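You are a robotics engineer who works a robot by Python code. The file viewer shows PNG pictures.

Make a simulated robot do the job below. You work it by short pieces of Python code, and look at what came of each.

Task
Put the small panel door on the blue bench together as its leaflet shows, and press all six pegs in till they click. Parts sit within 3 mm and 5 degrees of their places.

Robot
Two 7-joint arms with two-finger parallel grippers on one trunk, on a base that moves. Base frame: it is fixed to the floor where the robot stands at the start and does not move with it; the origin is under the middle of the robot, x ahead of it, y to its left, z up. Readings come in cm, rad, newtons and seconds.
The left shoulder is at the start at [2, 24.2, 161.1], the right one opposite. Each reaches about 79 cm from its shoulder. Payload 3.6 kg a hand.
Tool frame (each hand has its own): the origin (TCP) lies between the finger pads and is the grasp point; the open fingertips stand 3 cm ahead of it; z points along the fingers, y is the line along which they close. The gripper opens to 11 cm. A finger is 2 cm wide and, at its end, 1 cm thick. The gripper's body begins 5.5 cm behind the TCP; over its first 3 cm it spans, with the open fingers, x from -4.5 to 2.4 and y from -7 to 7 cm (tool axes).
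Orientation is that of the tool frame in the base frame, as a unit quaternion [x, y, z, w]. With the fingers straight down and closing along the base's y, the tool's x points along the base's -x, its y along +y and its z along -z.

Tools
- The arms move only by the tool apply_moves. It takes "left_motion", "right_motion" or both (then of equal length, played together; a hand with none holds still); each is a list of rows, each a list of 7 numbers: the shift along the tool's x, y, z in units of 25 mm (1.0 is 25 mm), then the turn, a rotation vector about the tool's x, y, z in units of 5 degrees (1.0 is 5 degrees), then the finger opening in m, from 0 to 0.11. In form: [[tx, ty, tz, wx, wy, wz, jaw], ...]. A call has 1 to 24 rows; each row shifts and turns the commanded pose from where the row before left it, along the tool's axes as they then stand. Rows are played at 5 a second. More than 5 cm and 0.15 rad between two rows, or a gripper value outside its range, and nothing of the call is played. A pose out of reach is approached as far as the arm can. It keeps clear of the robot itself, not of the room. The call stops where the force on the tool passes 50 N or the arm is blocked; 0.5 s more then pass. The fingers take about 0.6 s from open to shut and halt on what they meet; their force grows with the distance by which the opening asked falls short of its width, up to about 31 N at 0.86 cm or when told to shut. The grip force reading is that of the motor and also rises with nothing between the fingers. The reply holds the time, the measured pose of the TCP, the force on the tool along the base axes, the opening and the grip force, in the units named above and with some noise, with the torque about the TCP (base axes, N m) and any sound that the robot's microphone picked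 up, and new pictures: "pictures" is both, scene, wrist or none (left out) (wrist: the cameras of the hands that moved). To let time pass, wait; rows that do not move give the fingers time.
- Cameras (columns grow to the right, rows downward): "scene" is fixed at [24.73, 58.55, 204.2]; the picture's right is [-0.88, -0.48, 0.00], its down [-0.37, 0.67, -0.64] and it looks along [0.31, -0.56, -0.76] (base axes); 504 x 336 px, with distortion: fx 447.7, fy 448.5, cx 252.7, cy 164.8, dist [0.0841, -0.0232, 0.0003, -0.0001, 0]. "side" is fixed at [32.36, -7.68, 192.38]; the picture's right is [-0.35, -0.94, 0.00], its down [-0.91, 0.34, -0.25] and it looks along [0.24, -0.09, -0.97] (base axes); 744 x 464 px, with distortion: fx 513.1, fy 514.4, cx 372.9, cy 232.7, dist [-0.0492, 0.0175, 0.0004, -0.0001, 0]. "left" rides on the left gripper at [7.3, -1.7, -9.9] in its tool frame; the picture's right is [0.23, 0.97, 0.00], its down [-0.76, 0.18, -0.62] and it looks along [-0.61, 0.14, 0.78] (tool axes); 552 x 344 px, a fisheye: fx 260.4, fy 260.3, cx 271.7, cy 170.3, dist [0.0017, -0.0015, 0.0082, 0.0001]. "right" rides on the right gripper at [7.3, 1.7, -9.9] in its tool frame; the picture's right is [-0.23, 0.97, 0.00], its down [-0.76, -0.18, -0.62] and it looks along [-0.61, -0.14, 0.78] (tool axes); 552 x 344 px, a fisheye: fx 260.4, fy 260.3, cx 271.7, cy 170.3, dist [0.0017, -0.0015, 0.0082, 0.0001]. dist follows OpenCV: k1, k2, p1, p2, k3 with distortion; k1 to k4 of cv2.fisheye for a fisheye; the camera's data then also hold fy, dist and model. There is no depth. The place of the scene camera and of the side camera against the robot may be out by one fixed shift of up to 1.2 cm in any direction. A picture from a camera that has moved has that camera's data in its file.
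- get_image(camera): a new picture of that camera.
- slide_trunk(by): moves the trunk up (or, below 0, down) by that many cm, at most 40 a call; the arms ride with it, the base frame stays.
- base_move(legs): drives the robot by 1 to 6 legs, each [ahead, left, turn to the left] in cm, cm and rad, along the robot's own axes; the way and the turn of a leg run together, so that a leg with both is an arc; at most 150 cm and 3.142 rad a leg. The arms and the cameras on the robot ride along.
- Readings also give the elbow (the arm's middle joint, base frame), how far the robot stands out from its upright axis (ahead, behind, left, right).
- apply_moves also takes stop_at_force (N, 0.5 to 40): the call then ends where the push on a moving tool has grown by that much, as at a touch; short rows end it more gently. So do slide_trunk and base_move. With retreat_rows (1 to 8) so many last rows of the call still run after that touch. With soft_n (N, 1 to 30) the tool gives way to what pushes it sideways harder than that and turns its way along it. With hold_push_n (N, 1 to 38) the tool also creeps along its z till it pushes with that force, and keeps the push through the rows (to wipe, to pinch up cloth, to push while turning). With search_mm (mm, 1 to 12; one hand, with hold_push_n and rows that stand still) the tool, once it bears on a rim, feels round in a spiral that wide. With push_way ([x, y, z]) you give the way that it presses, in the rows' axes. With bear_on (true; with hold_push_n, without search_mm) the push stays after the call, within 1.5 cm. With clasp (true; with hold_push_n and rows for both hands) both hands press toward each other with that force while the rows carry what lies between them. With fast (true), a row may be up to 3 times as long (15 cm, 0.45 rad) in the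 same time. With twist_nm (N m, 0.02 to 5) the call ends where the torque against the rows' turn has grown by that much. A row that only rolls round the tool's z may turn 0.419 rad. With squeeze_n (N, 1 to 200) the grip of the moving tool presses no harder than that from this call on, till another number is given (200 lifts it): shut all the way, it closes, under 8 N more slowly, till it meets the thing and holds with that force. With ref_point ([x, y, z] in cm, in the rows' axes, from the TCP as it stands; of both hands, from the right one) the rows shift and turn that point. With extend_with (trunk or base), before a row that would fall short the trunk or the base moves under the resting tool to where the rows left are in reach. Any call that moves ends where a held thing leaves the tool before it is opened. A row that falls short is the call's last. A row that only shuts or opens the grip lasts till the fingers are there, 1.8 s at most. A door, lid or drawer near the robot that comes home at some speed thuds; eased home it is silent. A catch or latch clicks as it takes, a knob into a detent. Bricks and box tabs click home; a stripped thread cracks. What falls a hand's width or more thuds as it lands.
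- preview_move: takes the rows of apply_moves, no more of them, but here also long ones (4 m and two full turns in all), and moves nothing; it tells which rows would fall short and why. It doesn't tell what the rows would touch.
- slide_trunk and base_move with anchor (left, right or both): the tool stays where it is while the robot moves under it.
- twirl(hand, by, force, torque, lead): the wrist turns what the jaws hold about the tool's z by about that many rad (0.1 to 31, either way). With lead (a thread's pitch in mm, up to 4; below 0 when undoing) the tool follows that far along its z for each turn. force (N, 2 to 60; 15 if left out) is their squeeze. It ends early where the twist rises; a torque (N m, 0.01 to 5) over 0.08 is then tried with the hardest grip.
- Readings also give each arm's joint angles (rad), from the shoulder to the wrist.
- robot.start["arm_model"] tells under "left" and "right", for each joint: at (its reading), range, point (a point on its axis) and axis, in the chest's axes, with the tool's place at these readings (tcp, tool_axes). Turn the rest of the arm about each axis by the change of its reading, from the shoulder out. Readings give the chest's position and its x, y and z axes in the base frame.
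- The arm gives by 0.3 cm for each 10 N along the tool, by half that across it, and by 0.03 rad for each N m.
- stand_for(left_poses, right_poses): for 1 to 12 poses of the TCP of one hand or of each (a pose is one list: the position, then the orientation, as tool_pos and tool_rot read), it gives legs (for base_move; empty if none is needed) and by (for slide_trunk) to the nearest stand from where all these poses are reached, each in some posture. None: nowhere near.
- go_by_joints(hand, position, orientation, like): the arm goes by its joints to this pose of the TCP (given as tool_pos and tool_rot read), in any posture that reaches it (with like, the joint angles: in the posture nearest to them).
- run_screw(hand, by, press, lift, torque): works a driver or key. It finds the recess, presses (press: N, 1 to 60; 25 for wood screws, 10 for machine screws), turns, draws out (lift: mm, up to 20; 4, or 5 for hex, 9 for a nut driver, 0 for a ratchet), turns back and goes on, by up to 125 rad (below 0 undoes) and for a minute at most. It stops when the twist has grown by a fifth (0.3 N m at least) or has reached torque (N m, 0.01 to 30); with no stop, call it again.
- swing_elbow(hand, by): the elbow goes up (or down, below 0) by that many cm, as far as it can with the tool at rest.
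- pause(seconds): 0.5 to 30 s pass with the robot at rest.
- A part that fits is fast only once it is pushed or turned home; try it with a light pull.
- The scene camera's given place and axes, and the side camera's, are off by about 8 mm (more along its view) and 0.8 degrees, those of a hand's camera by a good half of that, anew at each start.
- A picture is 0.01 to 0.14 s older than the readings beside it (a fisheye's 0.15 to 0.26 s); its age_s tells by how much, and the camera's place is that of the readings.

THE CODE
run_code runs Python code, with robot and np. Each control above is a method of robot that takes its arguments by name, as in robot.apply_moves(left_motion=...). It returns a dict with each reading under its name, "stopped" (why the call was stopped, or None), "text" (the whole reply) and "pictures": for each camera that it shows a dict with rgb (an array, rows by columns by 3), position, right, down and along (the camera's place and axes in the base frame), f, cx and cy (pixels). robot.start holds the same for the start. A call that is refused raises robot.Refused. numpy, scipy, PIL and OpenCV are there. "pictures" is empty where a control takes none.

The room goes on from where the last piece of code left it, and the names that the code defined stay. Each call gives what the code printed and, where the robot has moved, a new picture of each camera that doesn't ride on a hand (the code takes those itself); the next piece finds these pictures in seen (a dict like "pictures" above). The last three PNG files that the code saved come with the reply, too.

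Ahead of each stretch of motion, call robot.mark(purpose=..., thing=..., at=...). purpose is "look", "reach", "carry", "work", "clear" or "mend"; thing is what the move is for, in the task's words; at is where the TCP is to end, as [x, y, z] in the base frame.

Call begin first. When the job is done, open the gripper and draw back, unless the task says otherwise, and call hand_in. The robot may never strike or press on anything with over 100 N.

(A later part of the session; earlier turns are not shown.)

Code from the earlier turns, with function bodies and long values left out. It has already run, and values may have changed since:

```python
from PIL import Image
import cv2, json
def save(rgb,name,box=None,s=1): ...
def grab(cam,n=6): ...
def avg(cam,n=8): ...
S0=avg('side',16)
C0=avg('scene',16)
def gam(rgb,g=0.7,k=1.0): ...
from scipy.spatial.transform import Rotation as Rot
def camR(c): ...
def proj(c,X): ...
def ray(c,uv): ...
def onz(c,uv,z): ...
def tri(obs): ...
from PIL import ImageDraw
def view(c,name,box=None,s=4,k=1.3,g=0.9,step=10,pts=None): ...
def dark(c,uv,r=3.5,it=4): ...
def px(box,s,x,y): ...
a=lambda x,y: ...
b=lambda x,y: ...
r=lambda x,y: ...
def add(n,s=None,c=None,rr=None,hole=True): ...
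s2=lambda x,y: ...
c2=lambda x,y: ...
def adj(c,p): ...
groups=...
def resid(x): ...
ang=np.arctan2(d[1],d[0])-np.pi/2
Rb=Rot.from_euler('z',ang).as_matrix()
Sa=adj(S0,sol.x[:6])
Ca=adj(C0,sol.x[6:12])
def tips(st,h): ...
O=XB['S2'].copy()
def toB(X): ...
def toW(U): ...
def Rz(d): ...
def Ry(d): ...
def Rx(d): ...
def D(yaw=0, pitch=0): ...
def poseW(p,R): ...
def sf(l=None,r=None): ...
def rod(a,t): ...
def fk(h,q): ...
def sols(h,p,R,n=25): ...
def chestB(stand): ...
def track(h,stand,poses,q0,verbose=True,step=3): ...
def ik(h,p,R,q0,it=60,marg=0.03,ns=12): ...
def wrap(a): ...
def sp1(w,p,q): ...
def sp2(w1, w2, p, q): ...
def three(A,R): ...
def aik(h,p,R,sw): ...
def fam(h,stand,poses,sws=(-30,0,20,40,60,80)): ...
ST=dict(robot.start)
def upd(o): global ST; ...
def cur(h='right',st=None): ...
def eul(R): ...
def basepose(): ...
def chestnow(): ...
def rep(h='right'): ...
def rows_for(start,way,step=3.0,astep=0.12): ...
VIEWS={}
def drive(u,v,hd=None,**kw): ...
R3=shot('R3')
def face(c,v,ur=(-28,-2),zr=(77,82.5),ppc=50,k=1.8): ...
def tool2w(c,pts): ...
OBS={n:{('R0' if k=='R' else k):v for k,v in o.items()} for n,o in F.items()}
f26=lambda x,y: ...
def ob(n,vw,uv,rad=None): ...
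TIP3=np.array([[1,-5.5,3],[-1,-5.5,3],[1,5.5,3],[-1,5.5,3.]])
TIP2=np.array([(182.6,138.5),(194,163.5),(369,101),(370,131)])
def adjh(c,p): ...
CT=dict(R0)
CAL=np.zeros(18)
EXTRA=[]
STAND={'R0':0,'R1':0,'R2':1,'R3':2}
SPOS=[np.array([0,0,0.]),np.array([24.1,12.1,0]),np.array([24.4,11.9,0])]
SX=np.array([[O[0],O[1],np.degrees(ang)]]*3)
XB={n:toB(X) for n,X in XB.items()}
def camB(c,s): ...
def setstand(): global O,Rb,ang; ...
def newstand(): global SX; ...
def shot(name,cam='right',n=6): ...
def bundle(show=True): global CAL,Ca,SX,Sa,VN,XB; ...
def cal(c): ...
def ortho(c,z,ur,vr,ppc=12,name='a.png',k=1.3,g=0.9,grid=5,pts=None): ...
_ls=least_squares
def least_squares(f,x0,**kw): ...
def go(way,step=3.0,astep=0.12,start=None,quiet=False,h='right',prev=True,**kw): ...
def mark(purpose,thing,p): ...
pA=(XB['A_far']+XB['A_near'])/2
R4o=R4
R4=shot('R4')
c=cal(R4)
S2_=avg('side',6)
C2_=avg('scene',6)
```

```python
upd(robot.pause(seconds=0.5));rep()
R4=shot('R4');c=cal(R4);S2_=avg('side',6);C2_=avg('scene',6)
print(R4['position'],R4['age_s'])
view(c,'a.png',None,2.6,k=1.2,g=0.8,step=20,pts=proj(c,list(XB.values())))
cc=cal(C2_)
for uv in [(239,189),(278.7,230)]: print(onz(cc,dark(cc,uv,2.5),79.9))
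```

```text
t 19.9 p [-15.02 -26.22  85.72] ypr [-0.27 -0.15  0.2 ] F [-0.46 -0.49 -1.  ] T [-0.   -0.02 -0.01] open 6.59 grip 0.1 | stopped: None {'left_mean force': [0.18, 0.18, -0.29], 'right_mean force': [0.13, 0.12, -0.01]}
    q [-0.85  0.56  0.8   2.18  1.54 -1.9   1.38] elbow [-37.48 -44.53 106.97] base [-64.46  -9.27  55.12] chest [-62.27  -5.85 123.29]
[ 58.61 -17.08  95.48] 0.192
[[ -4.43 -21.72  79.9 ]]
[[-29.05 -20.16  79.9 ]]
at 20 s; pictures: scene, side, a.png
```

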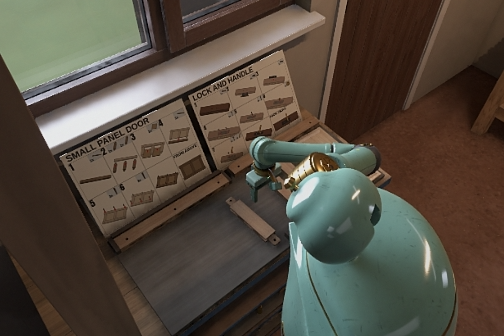

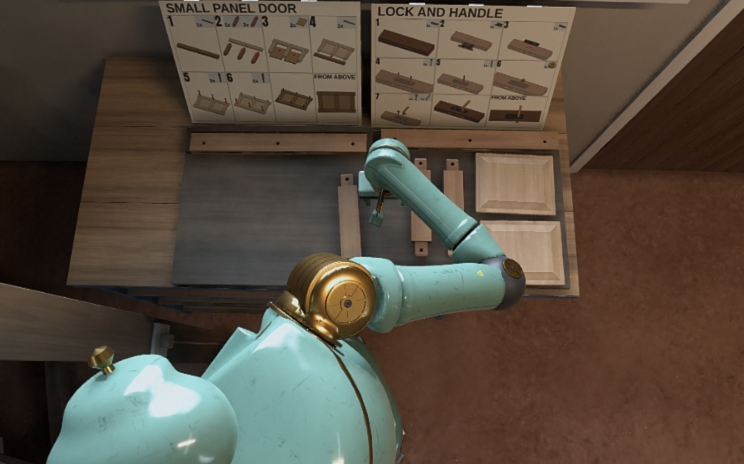

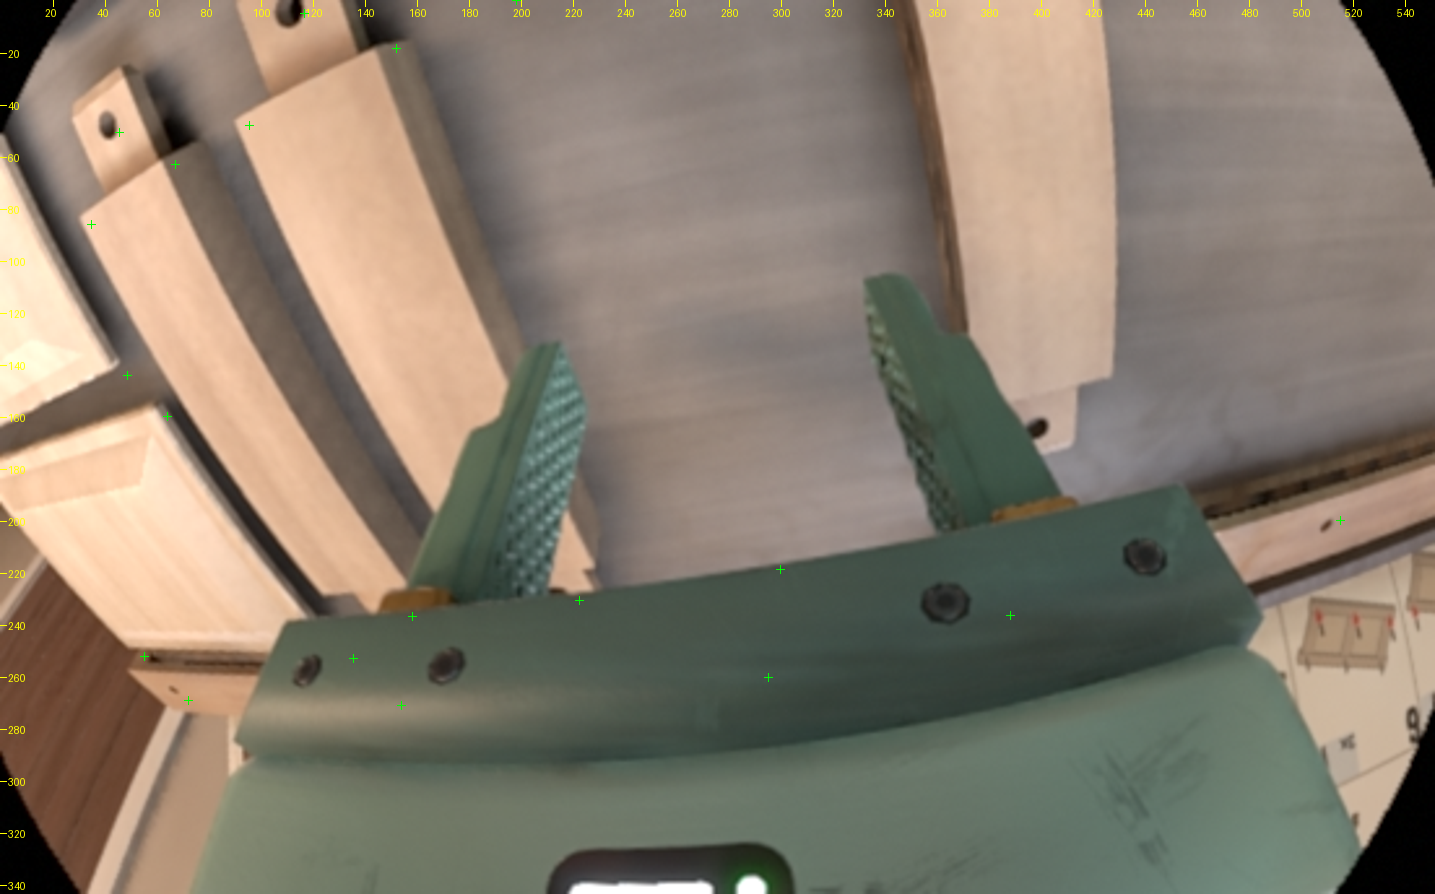

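```python
newstand();SX[-1]=SX[0];setstand();STAND['R4']=3;R4['stand']=3
ob('C_near','R4',f26(108,124),7.5);ob('S2','R4',f26(1327,525),3.8);ob('T3','R4',f26(173,690),3.2)
ob('Bs2','R4',f26(235,121));ob('Cs2','R4',f26(80,217))
bundle(['S1','S2','S3','T3','C_near','Bs2','Cs2'])
R4b=shot('R4b');S2_=cal(avg('side',6));C2_=cal(avg('scene',6))
print(onz(S2_,dark(S2_,(347,179),3.3),79.9),onz(C2_,dark(C2_,(231,200),2.5),79.9),onz(C2_,dark(C2_,(274,239),2.5),79.9),onz(cal(R4),dark(R4,f26(1038,428),5),79.9),onz(cal(R4b),dark(R4b,f26(1038,428),5),79.9))
ortho(S2_,79.9,(-35,5),(-45,0),20,'a.png');ortho(C2_,79.9,(-35,5),(-45,0),20,'b.png');rep()
```

```text
cost 23.773448095555544 166
[[-0.38  0.52 -0.14  0.56 -0.15 -0.07]
 [ 0.3  -0.02  0.03  0.02  0.5   0.25]
 [-0.24  0.01  0.04  0.34 -0.09 -0.15]]
[[ 87.97  -2.91 -21.47]
 [ 88.03  -3.06 -21.4 ]
 [ 88.09  -2.1  -20.59]
 [ 87.94  -2.99 -21.38]]
{'R0': array([ 0.01,  0.02, -0.01,  0.03,  0.01,  0.03]), 'R1': array([-0.01, -0.02,  0.  , -0.03, -0.  , -0.04]), 'R2': array([-0.  ,  0.  , -0.01,  0.01,  0.02,  0.02]), 'R3': array([ 0.  , -0.  , -0.02,  0.05,  0.  , -0.03]), 'R4': array([-0.  ,  0.  ,  0.04, -0.05, -0.  ,  0.01])}
C_near [-25.35 -41.19  79.79] {'S': [-0.1, -0.1], 'C': [0.2, 0.1], 'R0': [-0.1, 0.0], 'R2': [0.1, 0.1], 'R4': [-0.0, -0.1]}
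T3 [  1.1  -63.21  80.5 ] {'S': [0.0, 0.0], 'C': [0.0, 0.1], 'R1': [-0.0, 0.1], 'R3': [0.0, -0.1], 'R4': [0.1, 0.2]}
S1 [ 0.   17.74 80.49] {'S': [0.0, 0.0], 'C': [-0.0, -0.0]}
S2 [-0.   -0.   80.49] {'S': [-0.1, -0.0], 'C': [0.1, 0.1], 'R3': [-0.0, 0.0], 'R4': [-0.1, 0.1]}
S3 [  0.   -17.79  80.49] {'S': [-0.0, 0.0], 'C': [0.0, -0.1]}
Bs2 [-23.32 -35.99  80.49] {'S': [-0.2, -0.0], 'C': [0.2, 0.1], 'R0': [0.5, 0.7], 'R2': [-0.0, 0.2], 'R4': [-0.4, 0.1]}
Cs2 [-23.46 -43.45  80.49] {'S': [-0.1, -0.1], 'C': [0.1, -0.3], 'R0': [0.3, 0.1], 'R2': [-0.2, 0.2], 'R3': [0.2, -0.2], 'R4': [-0.2, 0.0]}
[[ -8.62 -16.64  79.9 ]] [[ -8.61 -16.61  79.9 ]] [[-29.35 -18.21  79.9 ]] [[ -8.69 -16.62  79.9 ]] [[ -8.69 -16.62  79.9 ]]
t 19.9 p [-14.86 -25.58  85.72] ypr [ 0.54 -0.15  0.2 ] F [-0.45 -0.5  -1.  ] T [-0.   -0.02 -0.01] open 6.59 grip 0.1 | stopped: None {'left_mean force': [0.18, 0.18, -0.29], 'right_mean force': [0.13, 0.12, -0.01]}
    q [-0.85  0.56  0.8   2.18  1.54 -1.9   1.38] elbow [-37.05 -44.2  106.97] base [-64.53  -9.33  55.93] chest [-62.39  -5.87 123.29]
at 20 s; pictures: a.png, b.png
```

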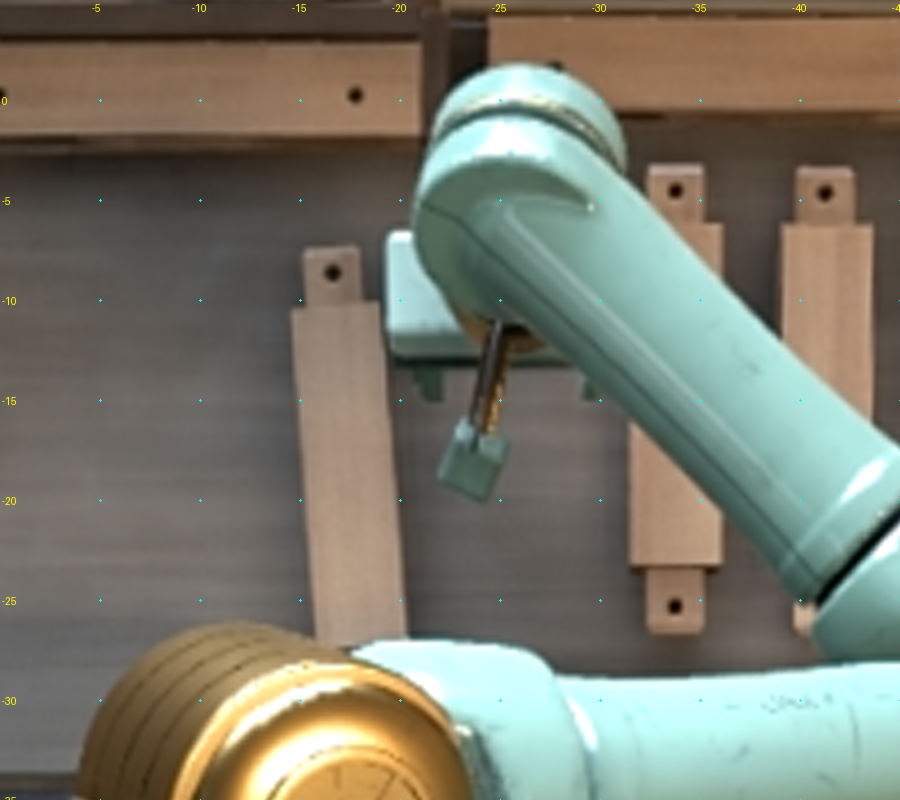

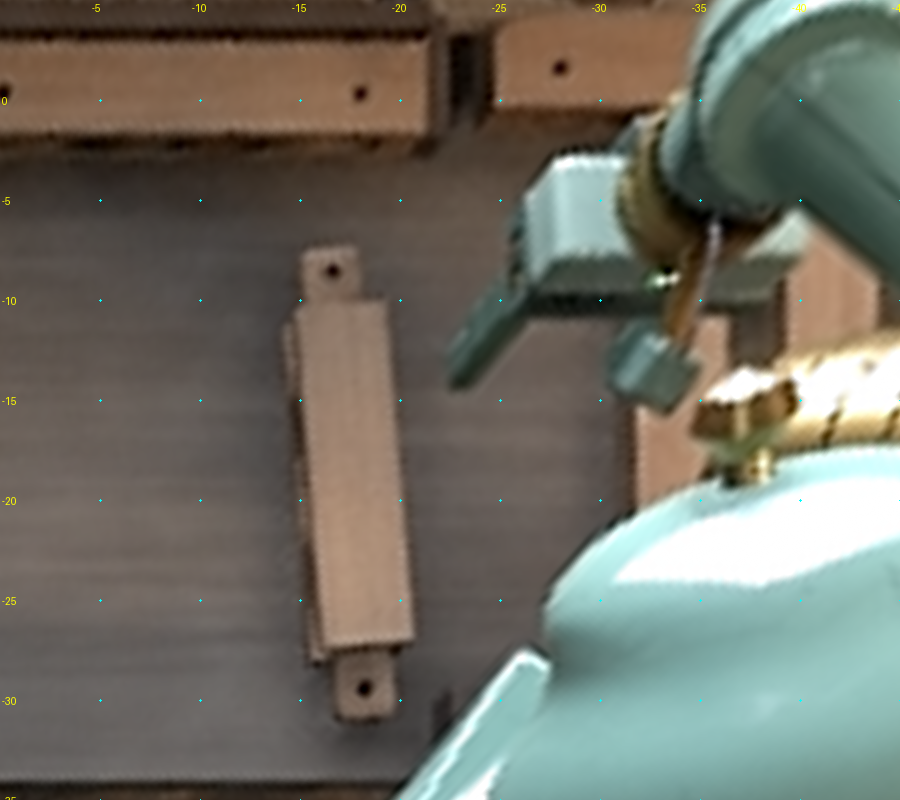

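```python
def onv(c,uv,v):
    d=ray(c,uv);return c['position']+d*((v-c['position'][1])/d[:,1])[:,None]
def onu(c,uv,u):
    d=ray(c,uv);return c['position']+d*((u-c['position'][0])/d[:,0])[:,None]
print('bottom',onv(cal(R4),[f26(197,141)],XB['Cs1'][1]),onv(cal(R4),[f26(408,41)],XB['Bs1'][1]))
ZT=80.49;ZG=81.72
f_=onz(C2_,dark(C2_,(231,200),2.5),79.79)[0];n_=onz(C2_,dark(C2_,(274,239),2.5),79.79)[0]
pA=(f_+n_)/2;yA=np.degrees(np.arctan2(*(f_-n_)[[1,0]]));print(pA,yA)
mark('reach','middle rail of the door',[pA[0],pA[1],ZG])
go([([pA[0]+.4,pA[1]-.8,85],D(yA),7.2),([pA[0],pA[1],84.2],D(yA),7.2)])
c=cal(avg('scene',3));chk=onz(c,dark(c,(274,239),2.5),79.79)[0];print(chk)
if np.linalg.norm(chk-n_)<0.3:
    go([([pA[0],pA[1],ZG],D(yA),6.5,1.3)],stop_at_force=8)
    if ST['stopped'] is None:
        upd(robot.apply_moves(right_motion=[[0,0,0,0,0,0,0.0]]));rep()
R5=shot('R5');c=cal(R5)
view(c,'a.png',None,2.6,k=1.2,g=0.8,step=20,pts=proj(c,list(XB.values())))
```

```text
bottom [[-23.51 -38.96  78.71]] [[-23.32 -31.45  78.57]]
[-18.93 -17.45  79.79] 4.431584434162563
t 21.1 p [-18.78 -17.16  84.15] ypr [ 4.7   0.07 -0.45] F [ 0.63 -0.51 -0.6 ] T [-0.03 -0.   -0.01] open 7.2 grip 0.0 | stopped: None {"right joints allow a turn about the tool's z of": [1.396, -4.712]}
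    q [-0.71  0.66  0.48  2.29  1.41 -1.94  1.66] elbow [-33.42 -41.85 104.8 ] base [-64.52  -9.34  55.93] chest [-62.39  -5.88 123.3 ]
[-29.17 -18.25  79.79]
t 22.4 p [-18.9  -17.57  81.66] ypr [4.59 0.23 0.03] F [-0.28 -0.11  3.2 ] T [0.03 0.04 0.05] open 6.45 grip 0.1 | stopped: None {"right joints allow a turn about the tool's z of": [1.745, -4.712]}
    q [-0.69  0.6   0.43  2.24  1.31 -1.87  1.57] elbow [-34.85 -41.45 103.52] base [-64.52  -9.34  55.93] chest [-62.52  -5.86 123.23]
t 23.4 p [-18.89 -17.56  81.66] ypr [4.14 0.23 0.03] F [0.94 1.44 4.1 ] T [-0.04  0.09  0.01] open 4.45 grip 30.8 | stopped: None {'left_mean force': [0.1, 0.17, -0.02], 'right_mean force': [0.5, 0.31, 3.7], "right joints allow a turn about the tool's z of": [1.745, -4.712]}
    q [-0.69  0.6   0.44  2.24  1.31 -1.87  1.58] elbow [-35.07 -41.76 103.49] base [-64.53  -9.33  55.93] chest [-62.49  -5.83 123.22]
at 23 s; pictures: scene, side, a.png
```

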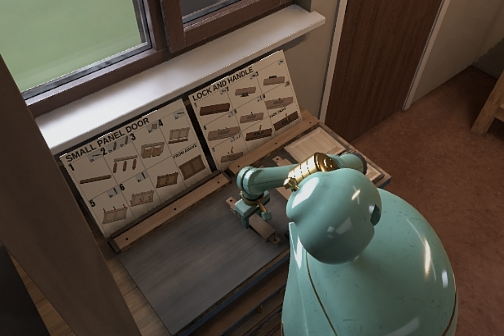

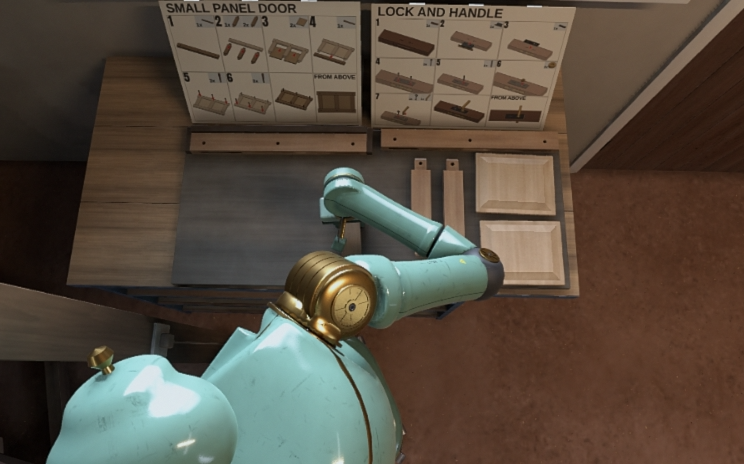

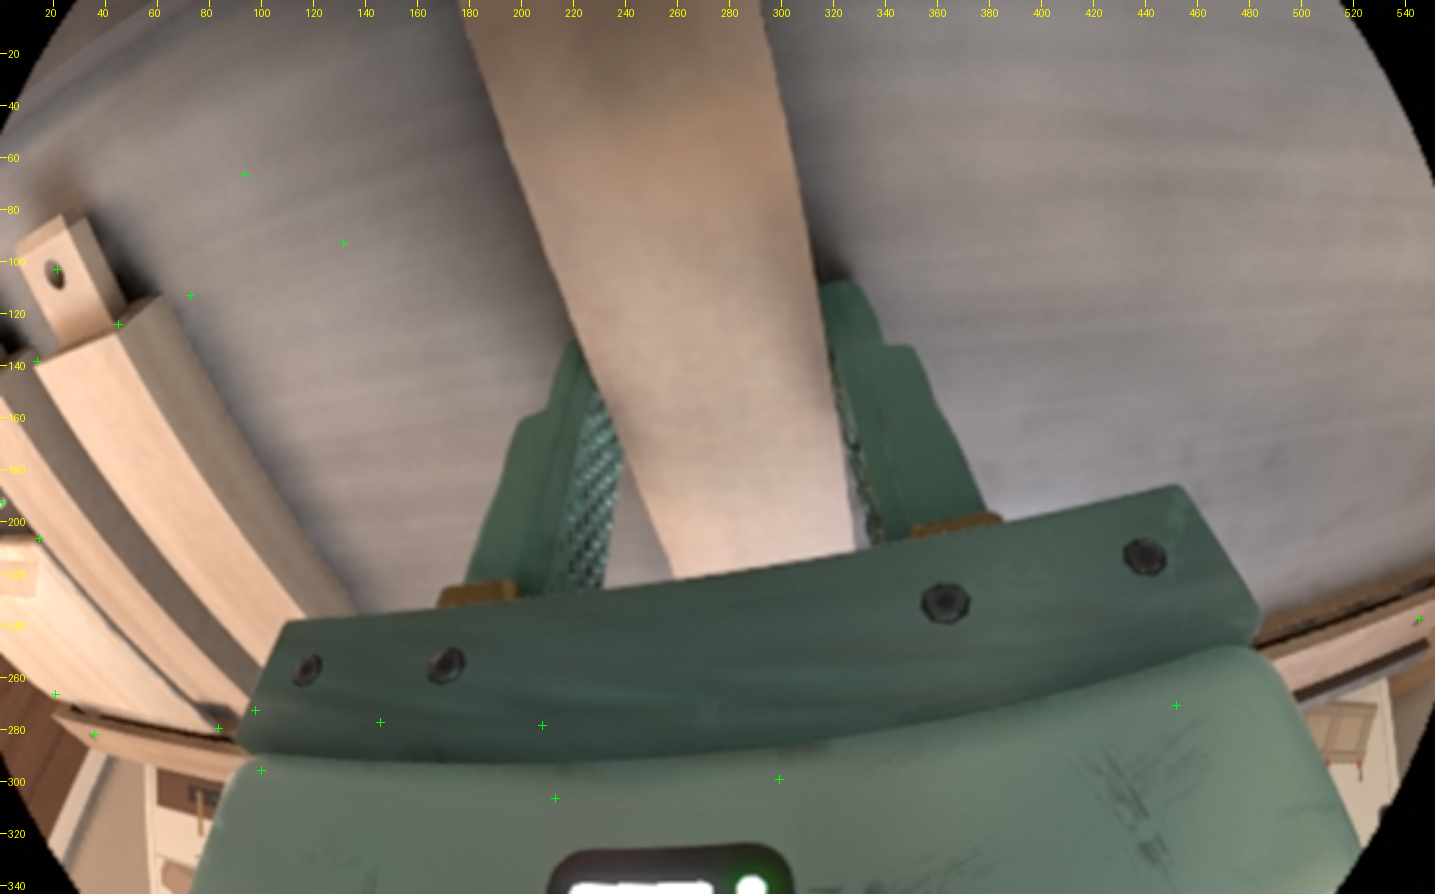

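```python
def still(n=2,j=None): return [[0,0,0,0,0,0,j]]*n
def go(way,step=3.0,astep=0.12,start=None,quiet=False,h='right',prev=True,hold=0,**kw):
    rows=rows_for(start or cur(h),way,step,astep)
    rows+=[[0,0,0,0,0,0,rows[-1][6]]]*hold
    if len(rows)>24: raise RuntimeError('rows %d'%len(rows))
    if prev:
        t=robot.preview_move(**{h+'_motion':rows})['text']
        if 'every row is in reach' not in t: raise RuntimeError(t)
    upd(robot.apply_moves(**{h+'_motion':rows},**kw))
    if not quiet: rep(h)
    return ST
def rep(h='right'):
    p,R=cur(h)
    ex={k:ST[k] for k in ST if k not in robot.start and 'mean force' not in k and 'allow' not in k}
    mf=ST.get(h+'_mean force')
    print('t',ST['time'],'p',p,'ypr',eul(R),'F',np.array(ST[h+'_contact_force'])@Rb,'' if mf is None else 'mean %s'%(np.array(mf)@Rb),'T',np.array(ST[h+'_ft_torque'])@Rb,'open',ST[h+'_opening'],'grip',ST[h+'_grasp_force'],'| stopped:',ST['stopped'],ex)
    print('    q',np.array(ST[h+'_joint angles']),'elbow',toB(ST[h+'_elbow']),'base',basepose(),'chest z',ST['chest position'][2])
p,R=cur()
mark('carry','middle rail of the door',[-14.3,0,81.75])
go([(p+[0.2,0.6,1.3],R,0),([-14.8,-2,83],D(0),0),([-14.3,0,81.78],D(0),0,1.3)],hold=2)
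def look(ur=(-30,6),vr=(-25,25),z=79.79,ppc=22,pts=None):
    global Sn,Cn
    Sn=cal(avg('side',4));Cn=cal(avg('scene',4))
    ortho(Sn,z,ur,vr,ppc,'a.png',k=1.6,pts=pts);ortho(Cn,z,ur,vr,ppc,'b.png',k=1.6,pts=pts)
def hole(c,X,rad=None):
    X=np.array(X,float);uv=proj(c,X)[0]
    if rad is None: rad=max(2.5,0.62*c['f']/np.linalg.norm(X-c['position'])+0.6)
    try: return onz(c,dark(c,uv,rad),X[2])[0][:2]
    except Exception: return np.array([np.nan]*2)
look()
for X in ([-3.9,0,79.82],[-24.7,0,79.82],[0,0,ZT],[0,17.74,ZT]): print(X,hole(Sn,X),hole(Cn,X))
```

```text
t 25.7 p [-14.57  -0.19  81.77] ypr [0.18 0.09 0.13] F [-1.17 -0.03  4.  ] mean [-0.02 -0.37  3.18] T [-0.13 -0.15 -0.02] open 4.45 grip 30.9 | stopped: None {}
    q [ 0.06  0.69 -0.12  1.94  1.42 -2.13  2.03] elbow [-24.18 -27.55  98.68] base [-64.52  -9.34  55.93] chest z 123.16
[-3.9, 0, 79.82] [-2.65 -0.34] [-4.32 -0.13]
[-24.7, 0, 79.82] [-25.07  -0.24] [-25.01  -0.26]
[0, 0, 80.49] [-0.   -0.01] [ 0.03 -0.01]
[0, 17.74, 80.49] [ 0.01 17.75] [-0.02 17.73]
at 26 s; pictures: scene, side, a.png, b.png
```

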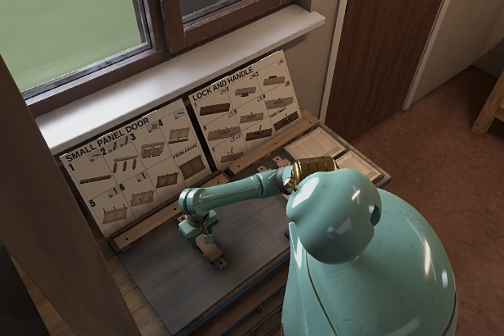

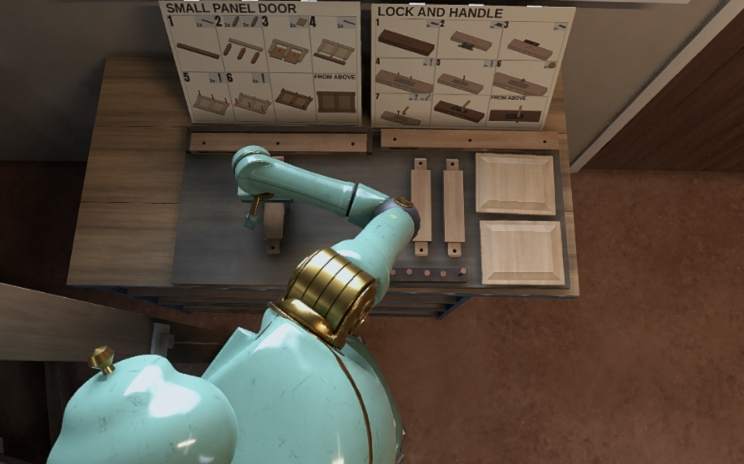

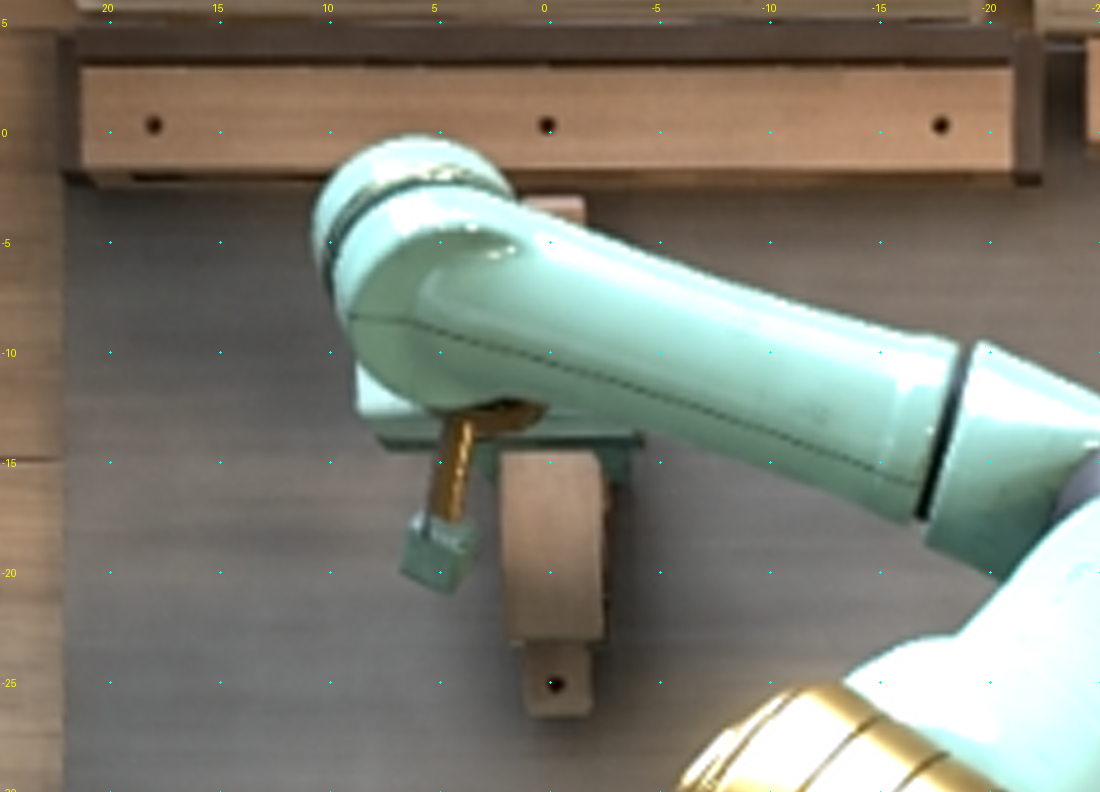

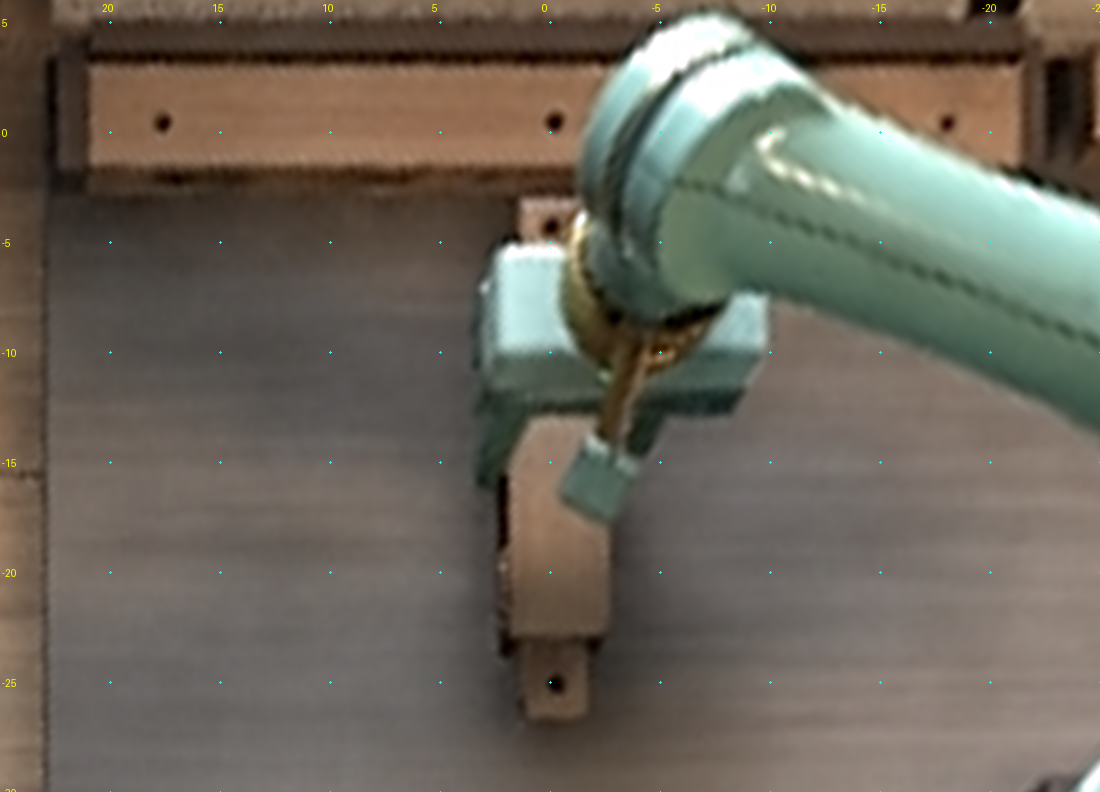

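```python
p,R=cur();R1_=Rz(-0.3)@R
mark('work','middle rail into the stile',[-10.4,0,81.8])
go([(p+[0.6,0.18,0.04],R1_,0),(p+[4.6,0.18,0.04],R1_,0)],step=0.5,stop_at_force=15)
print(ST['text'])
look()
u=cur()[0][0]
for X in ([u-10.4,0,79.82],[0,0,ZT],[0,17.74,ZT],[0,-17.79,ZT]): print(X,hole(Sn,X),hole(Cn,X))
```

```text
t 28.2 p [-10.31   0.15  81.69] ypr [-0.18 -0.04  0.23] F [-8.17 -2.99  1.2 ]  T [-0.08  0.01 -0.21] open 4.45 grip 31.4 | stopped: None {}
    q [ 0.14  0.69 -0.08  1.79  1.43 -2.11  1.91] elbow [-23.01 -25.79  98.86] base [-64.55  -9.34  55.93] chest z 123.22
time: 28.2
left_tool_pos: [17.17, 43.43, 66.03]
left_tool_rot: [-0.298, 0.955, 0.001, 0.0]
left_contact_force: [0.4, -0.7, 0.9]
left_ft_torque: [-0.01, 0.01, 0.01]
left_opening: 11.0
left_grasp_force: 0.0
left_joint angles: [-0.59, 0.644, -0.346, 1.941, 0.592, -1.246, 0.915]
left_elbow: [-6.55, 41.95, 101.68]
right_tool_pos: [78.39, 0.91, 81.69]
right_tool_rot: [0.187, 0.982, 0.002, 0.0]
right_contact_force: [-8.7, 0.2, 1.2]
right_ft_torque: [-0.07, 0.04, -0.21]
right_opening: 4.45
right_grasp_force: 31.4
right_joint angles: [0.136, 0.695, -0.082, 1.787, 1.431, -2.114, 1.908]
right_elbow: [57.11, -18.61, 98.86]
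right joints allow a turn about the tool's z of: [1.92, -4.887]
trunk travel left (down, up): [-34.5, 41.8]
robot x, y, heading: [24.43, 11.85, 0.603]
stands out: [44.0, 30.4, 49.8, 51.0]
chest position: [27.47, 14.35, 123.22]
chest axes: [[0.818, 0.5647, -0.1096], [-0.5682, 0.8229, -0.0007], [0.0898, 0.0628, 0.994]]
[np.float64(-20.713058445772912), 0, 79.82] [-20.75   0.09] [-20.78   0.05]
[0, 0, 80.49] [ 1.77 -0.11] [ 0.09 -0.01]
[0, 17.74, 80.49] [ 0.08 17.83] [ 0.03 17.78]
[0, -17.79, 80.49] [  0.1  -17.74] [ -2.01 -16.64]
at 28 s; pictures: scene, side, a.png, b.png
```

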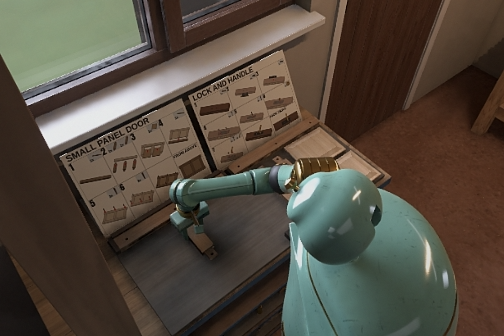

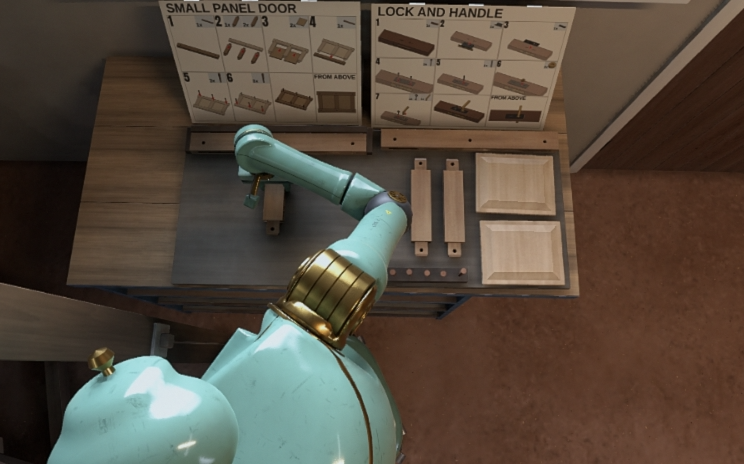

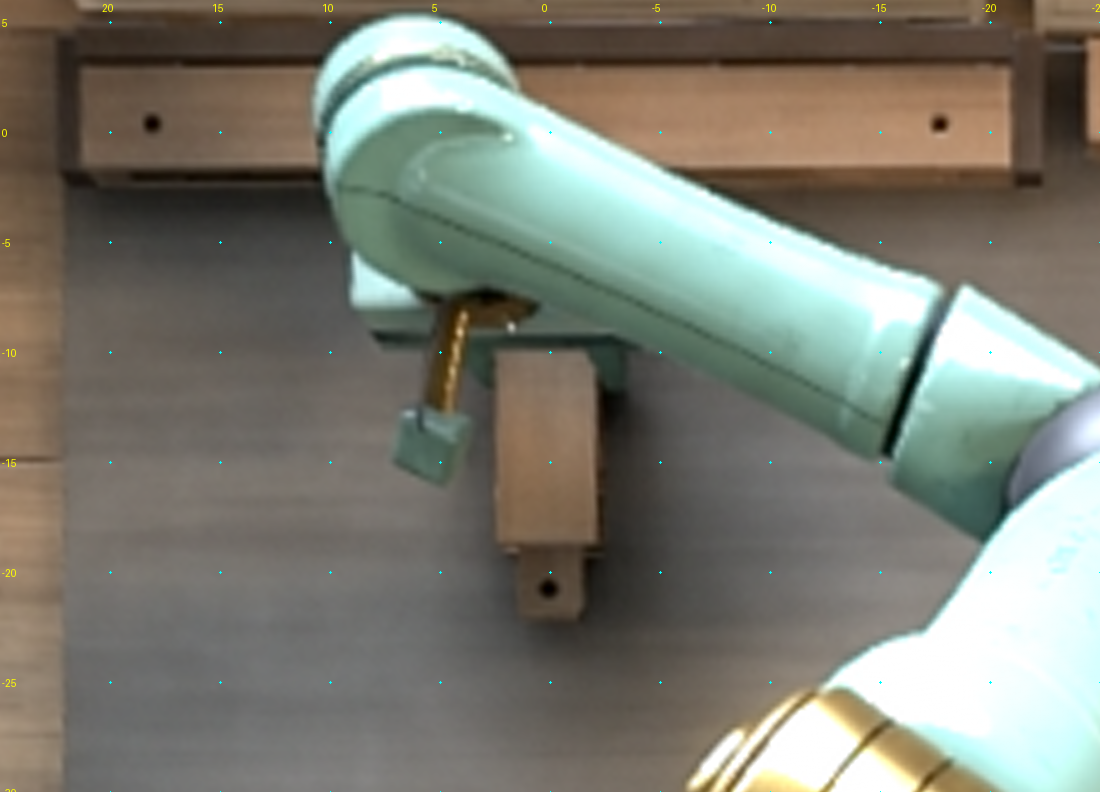

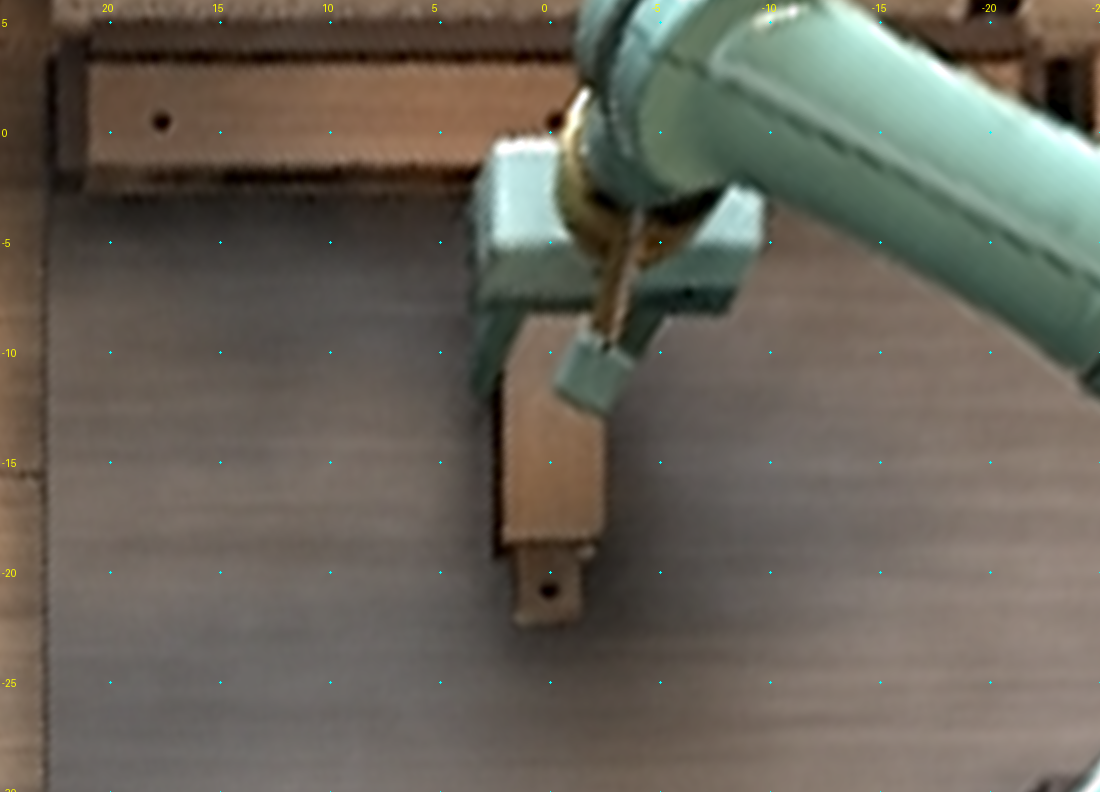

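```python
ZG=81.88
p,R=cur()
pB=(XB['B_far']+XB['B_near'])/2;yB=np.degrees(np.arctan2(*(XB['B_far']-XB['B_near'])[[1,0]]))
mark('clear','middle rail of the door',p)
upd(robot.apply_moves(right_motion=[[0,0,0,0,0,0,0.064]]))
mark('reach','left end rail of the door',[pB[0],pB[1],ZG])
go([(p+[-0.5,0,3.4],R,6.4),([-11.5,-4,86.3],D(0),6.4),([pB[0],pB[1]+3,86],D(yB),6.4),([pB[0],pB[1],84.6],D(yB),6.4)],step=4,hold=1)
R6=shot('R6');c=cal(R6)
view(c,'c.png',None,2.6,k=1.2,g=0.8,step=20,pts=proj(c,list(XB.values())))
look((-30,6),(-50,25),ppc=16)
for X in ([-20.7,0,79.82],[0,0,ZT],XB['B_near'],XB['B_far']): print(X,hole(Sn,X),hole(Cn,X))
```

```text
t 33.4 p [-14.13 -34.22  84.37] ypr [-0.05  0.03  0.47] F [-0.41  0.49 -0.1 ]  T [-0.02  0.01 -0.01] open 6.38 grip 0.0 | stopped: None {}
    q [-0.78  0.36  1.02  2.    1.55 -1.97  1.01] elbow [-41.92 -42.76 103.74] base [-64.52  -9.34  55.93] chest z 123.11
[-20.7, 0, 79.82] [-20.77   0.13] [-20.72   0.13]
[0, 0, 80.49] [0.08 0.03] [0.07 0.01]
[-25.27 -33.75  79.8 ] [-25.28 -33.74] [-27.34 -33.09]
[ -4.47 -33.78  79.81] [ -3.62 -33.36] [ -4.48 -33.8 ]
at 33 s; pictures: scene, side, c.png, a.png, b.png
```

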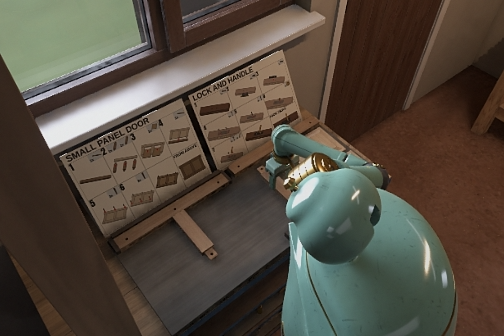

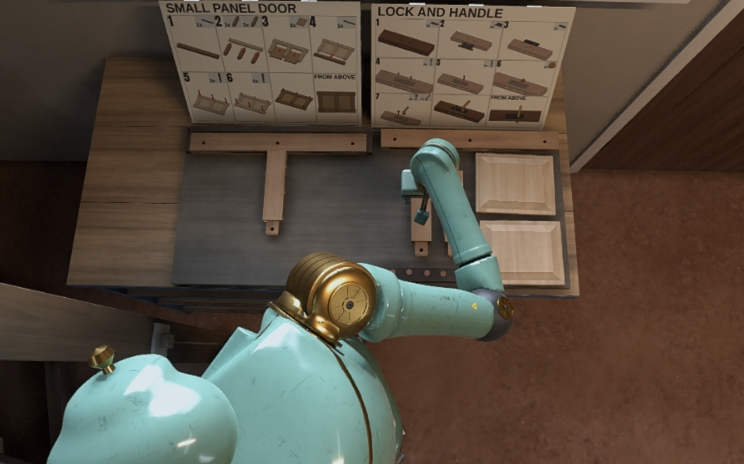

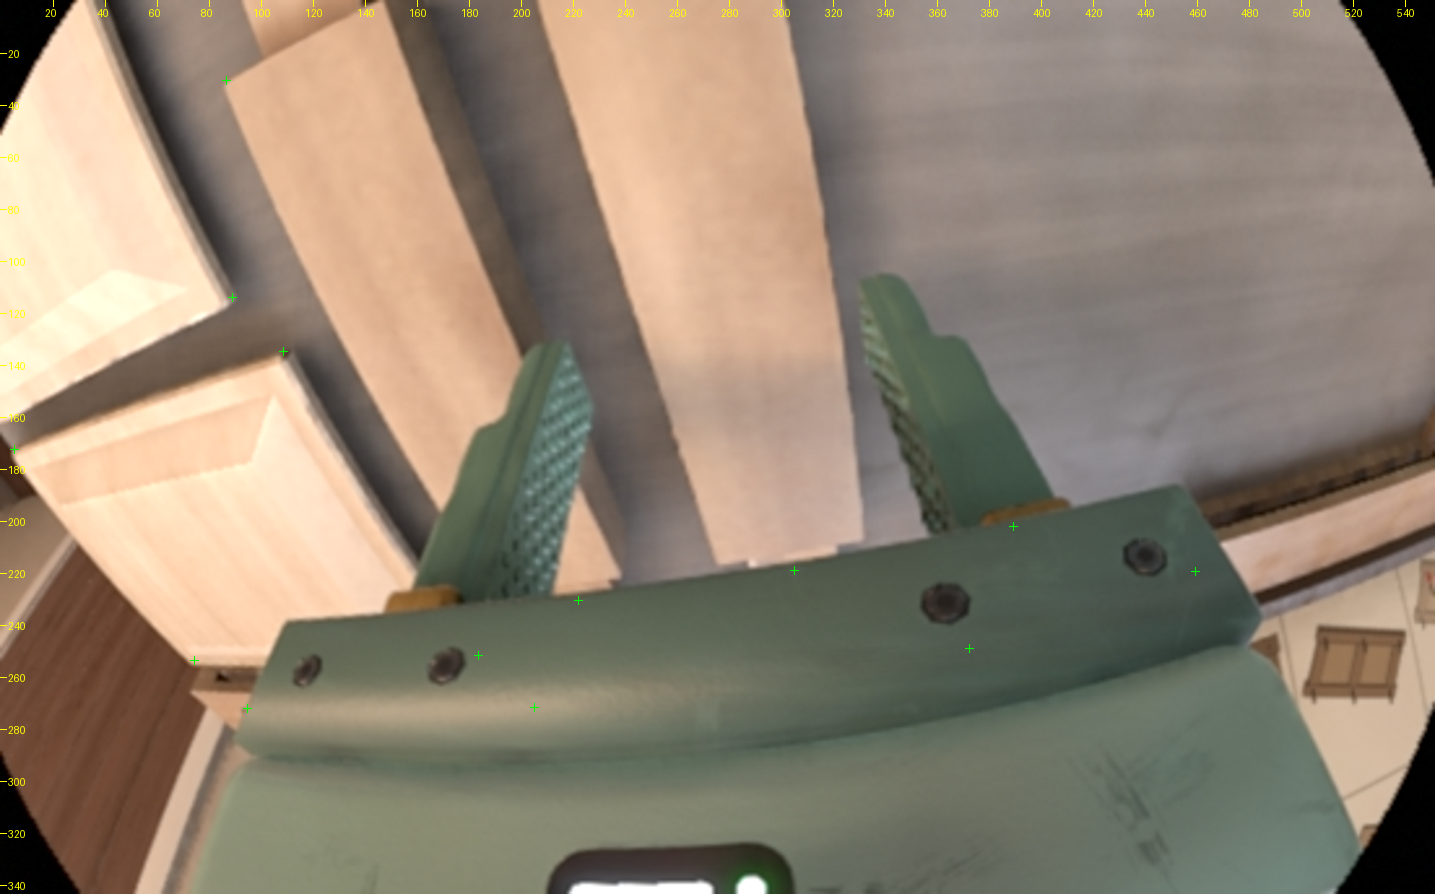

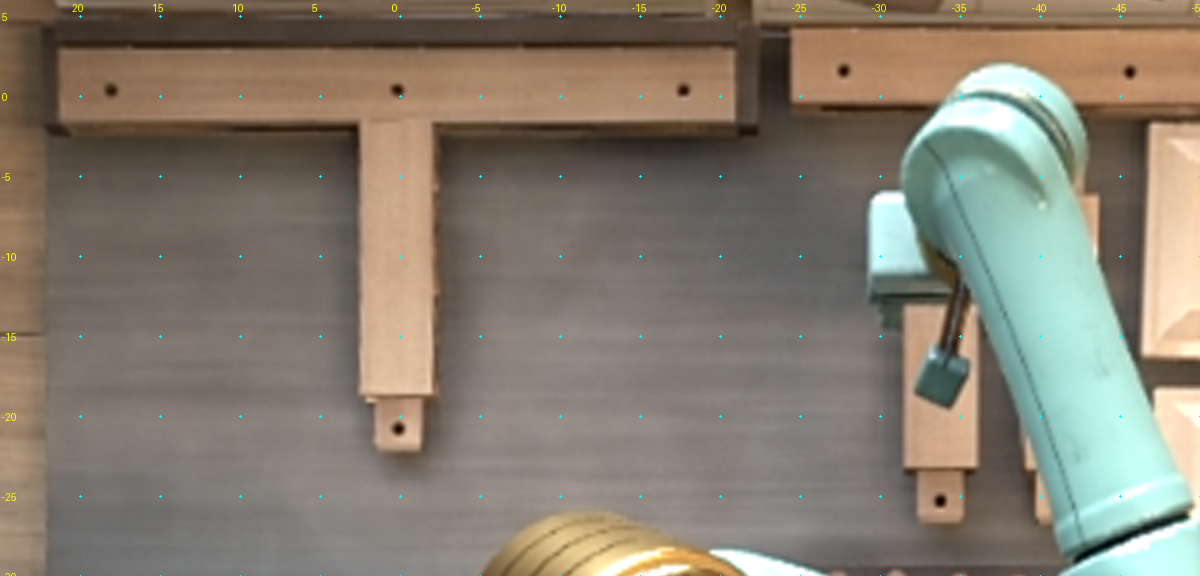

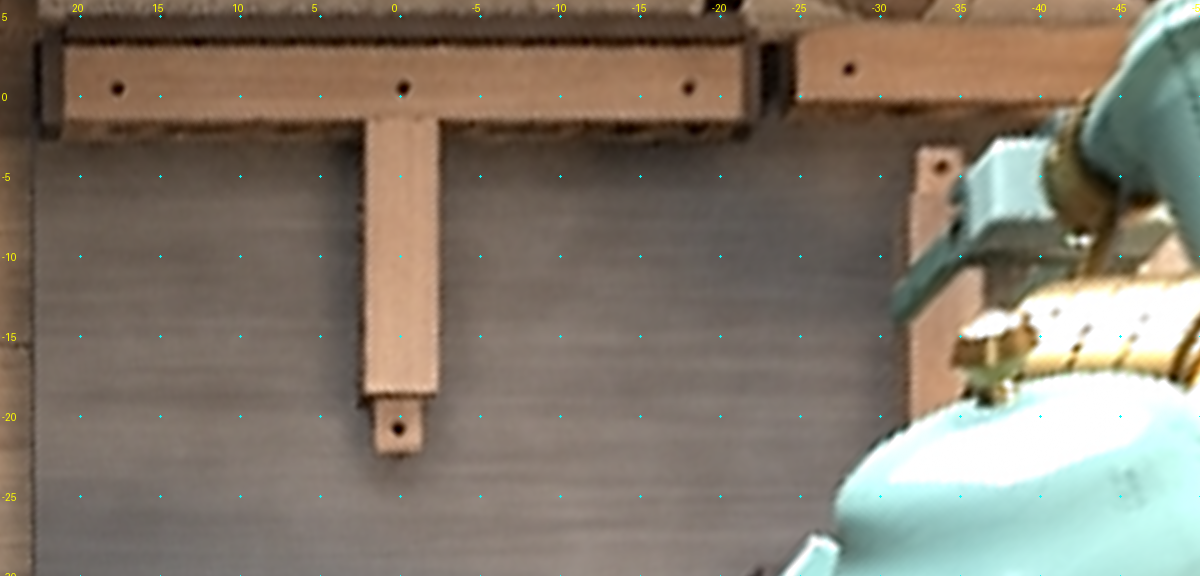

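```python
KF={}
def kreset():
    p,R=cur();KF.update(p=p,R=R,P=np.diag([.12**2]*3+[np.radians(.22)**2]*3))
def skew(v): return np.array([[0,-v[2],v[1]],[v[2],0,-v[0]],[-v[1],v[0],0]])
def kstep(p1,R1):
    d=p1-KF['p'];Fm=np.eye(6);Fm[:3,3:]=-skew(d)
    P=Fm@KF['P']@Fm.T+np.diag([.04**2]*3+[np.radians(.05)**2]*3)
    pm,Rm=cur();f=np.linalg.norm(ST['right_contact_force']);f=max(0,f-2.5)
    y=np.r_[pm-p1,Rot.from_matrix(Rm@R1.T).as_rotvec()]
    N=np.diag([(.1+.06*f)**2]*3+[np.radians(.2+.06*f)**2]*3);K=P@np.linalg.inv(P+N);x=K@y
    KF.update(p=p1+x[:3],R=Rot.from_rotvec(x[3:]).as_matrix()@R1,P=(np.eye(6)-K)@P)
    if np.linalg.norm(y[:3])>1.2 and f<3: kreset()
def cmd(): return KF['p'].copy(),KF['R'].copy()
def go(way,step=3.0,astep=0.12,quiet=False,prev=True,hold=0,**kw):
    rows=rows_for(cmd(),way,step,astep)
    rows+=[[0,0,0,0,0,0,rows[-1][6]]]*hold
    if len(rows)>24: raise RuntimeError('rows %d'%len(rows))
    if prev:
        t=robot.preview_move(right_motion=rows)['text']
        if 'every row is in reach' not in t: raise RuntimeError(t)
    upd(robot.apply_moves(right_motion=rows,**kw))
    if ST['stopped'] is None and not ({'soft_n','hold_push_n'}&set(kw)): kstep(np.array(way[-1][0],float),way[-1][1])
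    else: kreset()
    if not quiet: rep()
    return ST['stopped'] is None
def jaw(j,**kw):
    upd(robot.apply_moves(right_motion=[[0,0,0,0,0,0,j/100]],**kw));rep()
kreset()
c=cal(avg('side',2));assert np.linalg.norm(hole(c,XB['B_near'])-XB['B_near'][:2])<0.2
g=np.array([pB[0]-0.5,pB[1],ZG])
assert go([(g+[0,0,1.8],D(yB),6.4),(g,D(yB),6.4)],step=1,stop_at_force=8)
jaw(0)
assert 4.2<ST['right_opening']<4.7
mark('carry','left end rail of the door',[-14.9,17.8,ZG])
go([(g+[0,0.8,2.0],D(yB),0),([-15.2,-24,85.5],D(0),0),([-15,8,85.5],D(0),0),([-14.9,16.8,83.3],D(0),0),([-14.9,17.8,ZG+0.1],D(0),0,1.0)],step=4.7,hold=1)
look()
for X in ([-4,17.8,79.85],[-24.8,17.8,79.85],[0,0,ZT],[0,17.74,ZT]): print(X,hole(Sn,X),hole(Cn,X))
```

```text
t 35.2 p [-15.49 -33.64  81.93] ypr [ 0.18  0.15 -0.2 ] F [ 0.95  0.59 -0.6 ]  T [-0.01  0.01  0.04] open 6.38 grip 0.0 | stopped: None {}
    q [-0.75  0.31  0.96  2.    1.44 -1.92  0.98] elbow [-43.28 -41.73 102.55] base [-64.53  -9.33  55.93] chest z 123.11
t 36.1 p [-15.45 -33.63  81.92] ypr [ 0.18  0.15 -0.2 ] F [ 0.26 -0.65  0.3 ] mean [ 0.02 -0.12  0.17] T [-0.   -0.08  0.  ] open 4.42 grip 31.4 | stopped: None {}
    q [-0.75  0.31  0.95  2.    1.44 -1.92  0.98] elbow [-43.01 -41.48 102.55] base [-64.53  -9.33  55.93] chest z 123.11
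t 39.5 p [-15.06  17.88  81.91] ypr [ 0.07 -0.11 -0.02] F [-0.49 -0.41 -1.4 ]  T [ 0.05 -0.02  0.  ] open 4.42 grip 31.2 | stopped: None {}
    q [ 0.61  0.36 -0.42  1.42  1.28 -2.19  2.08] elbow [-23.81  -9.56  98.4 ] base [-64.53  -9.33  55.93] chest z 123.16
[-4, 17.8, 79.85] [-4.11 17.89] [-3.63 17.99]
[-24.8, 17.8, 79.85] [-24.92  17.99] [-24.68  17.94]
[0, 0, 80.49] [0.08 0.03] [0.06 0.01]
[0, 17.74, 80.49] [ 0.07 17.82] [-0.3  17.86]
at 40 s; pictures: scene, side, a.png, b.png
```

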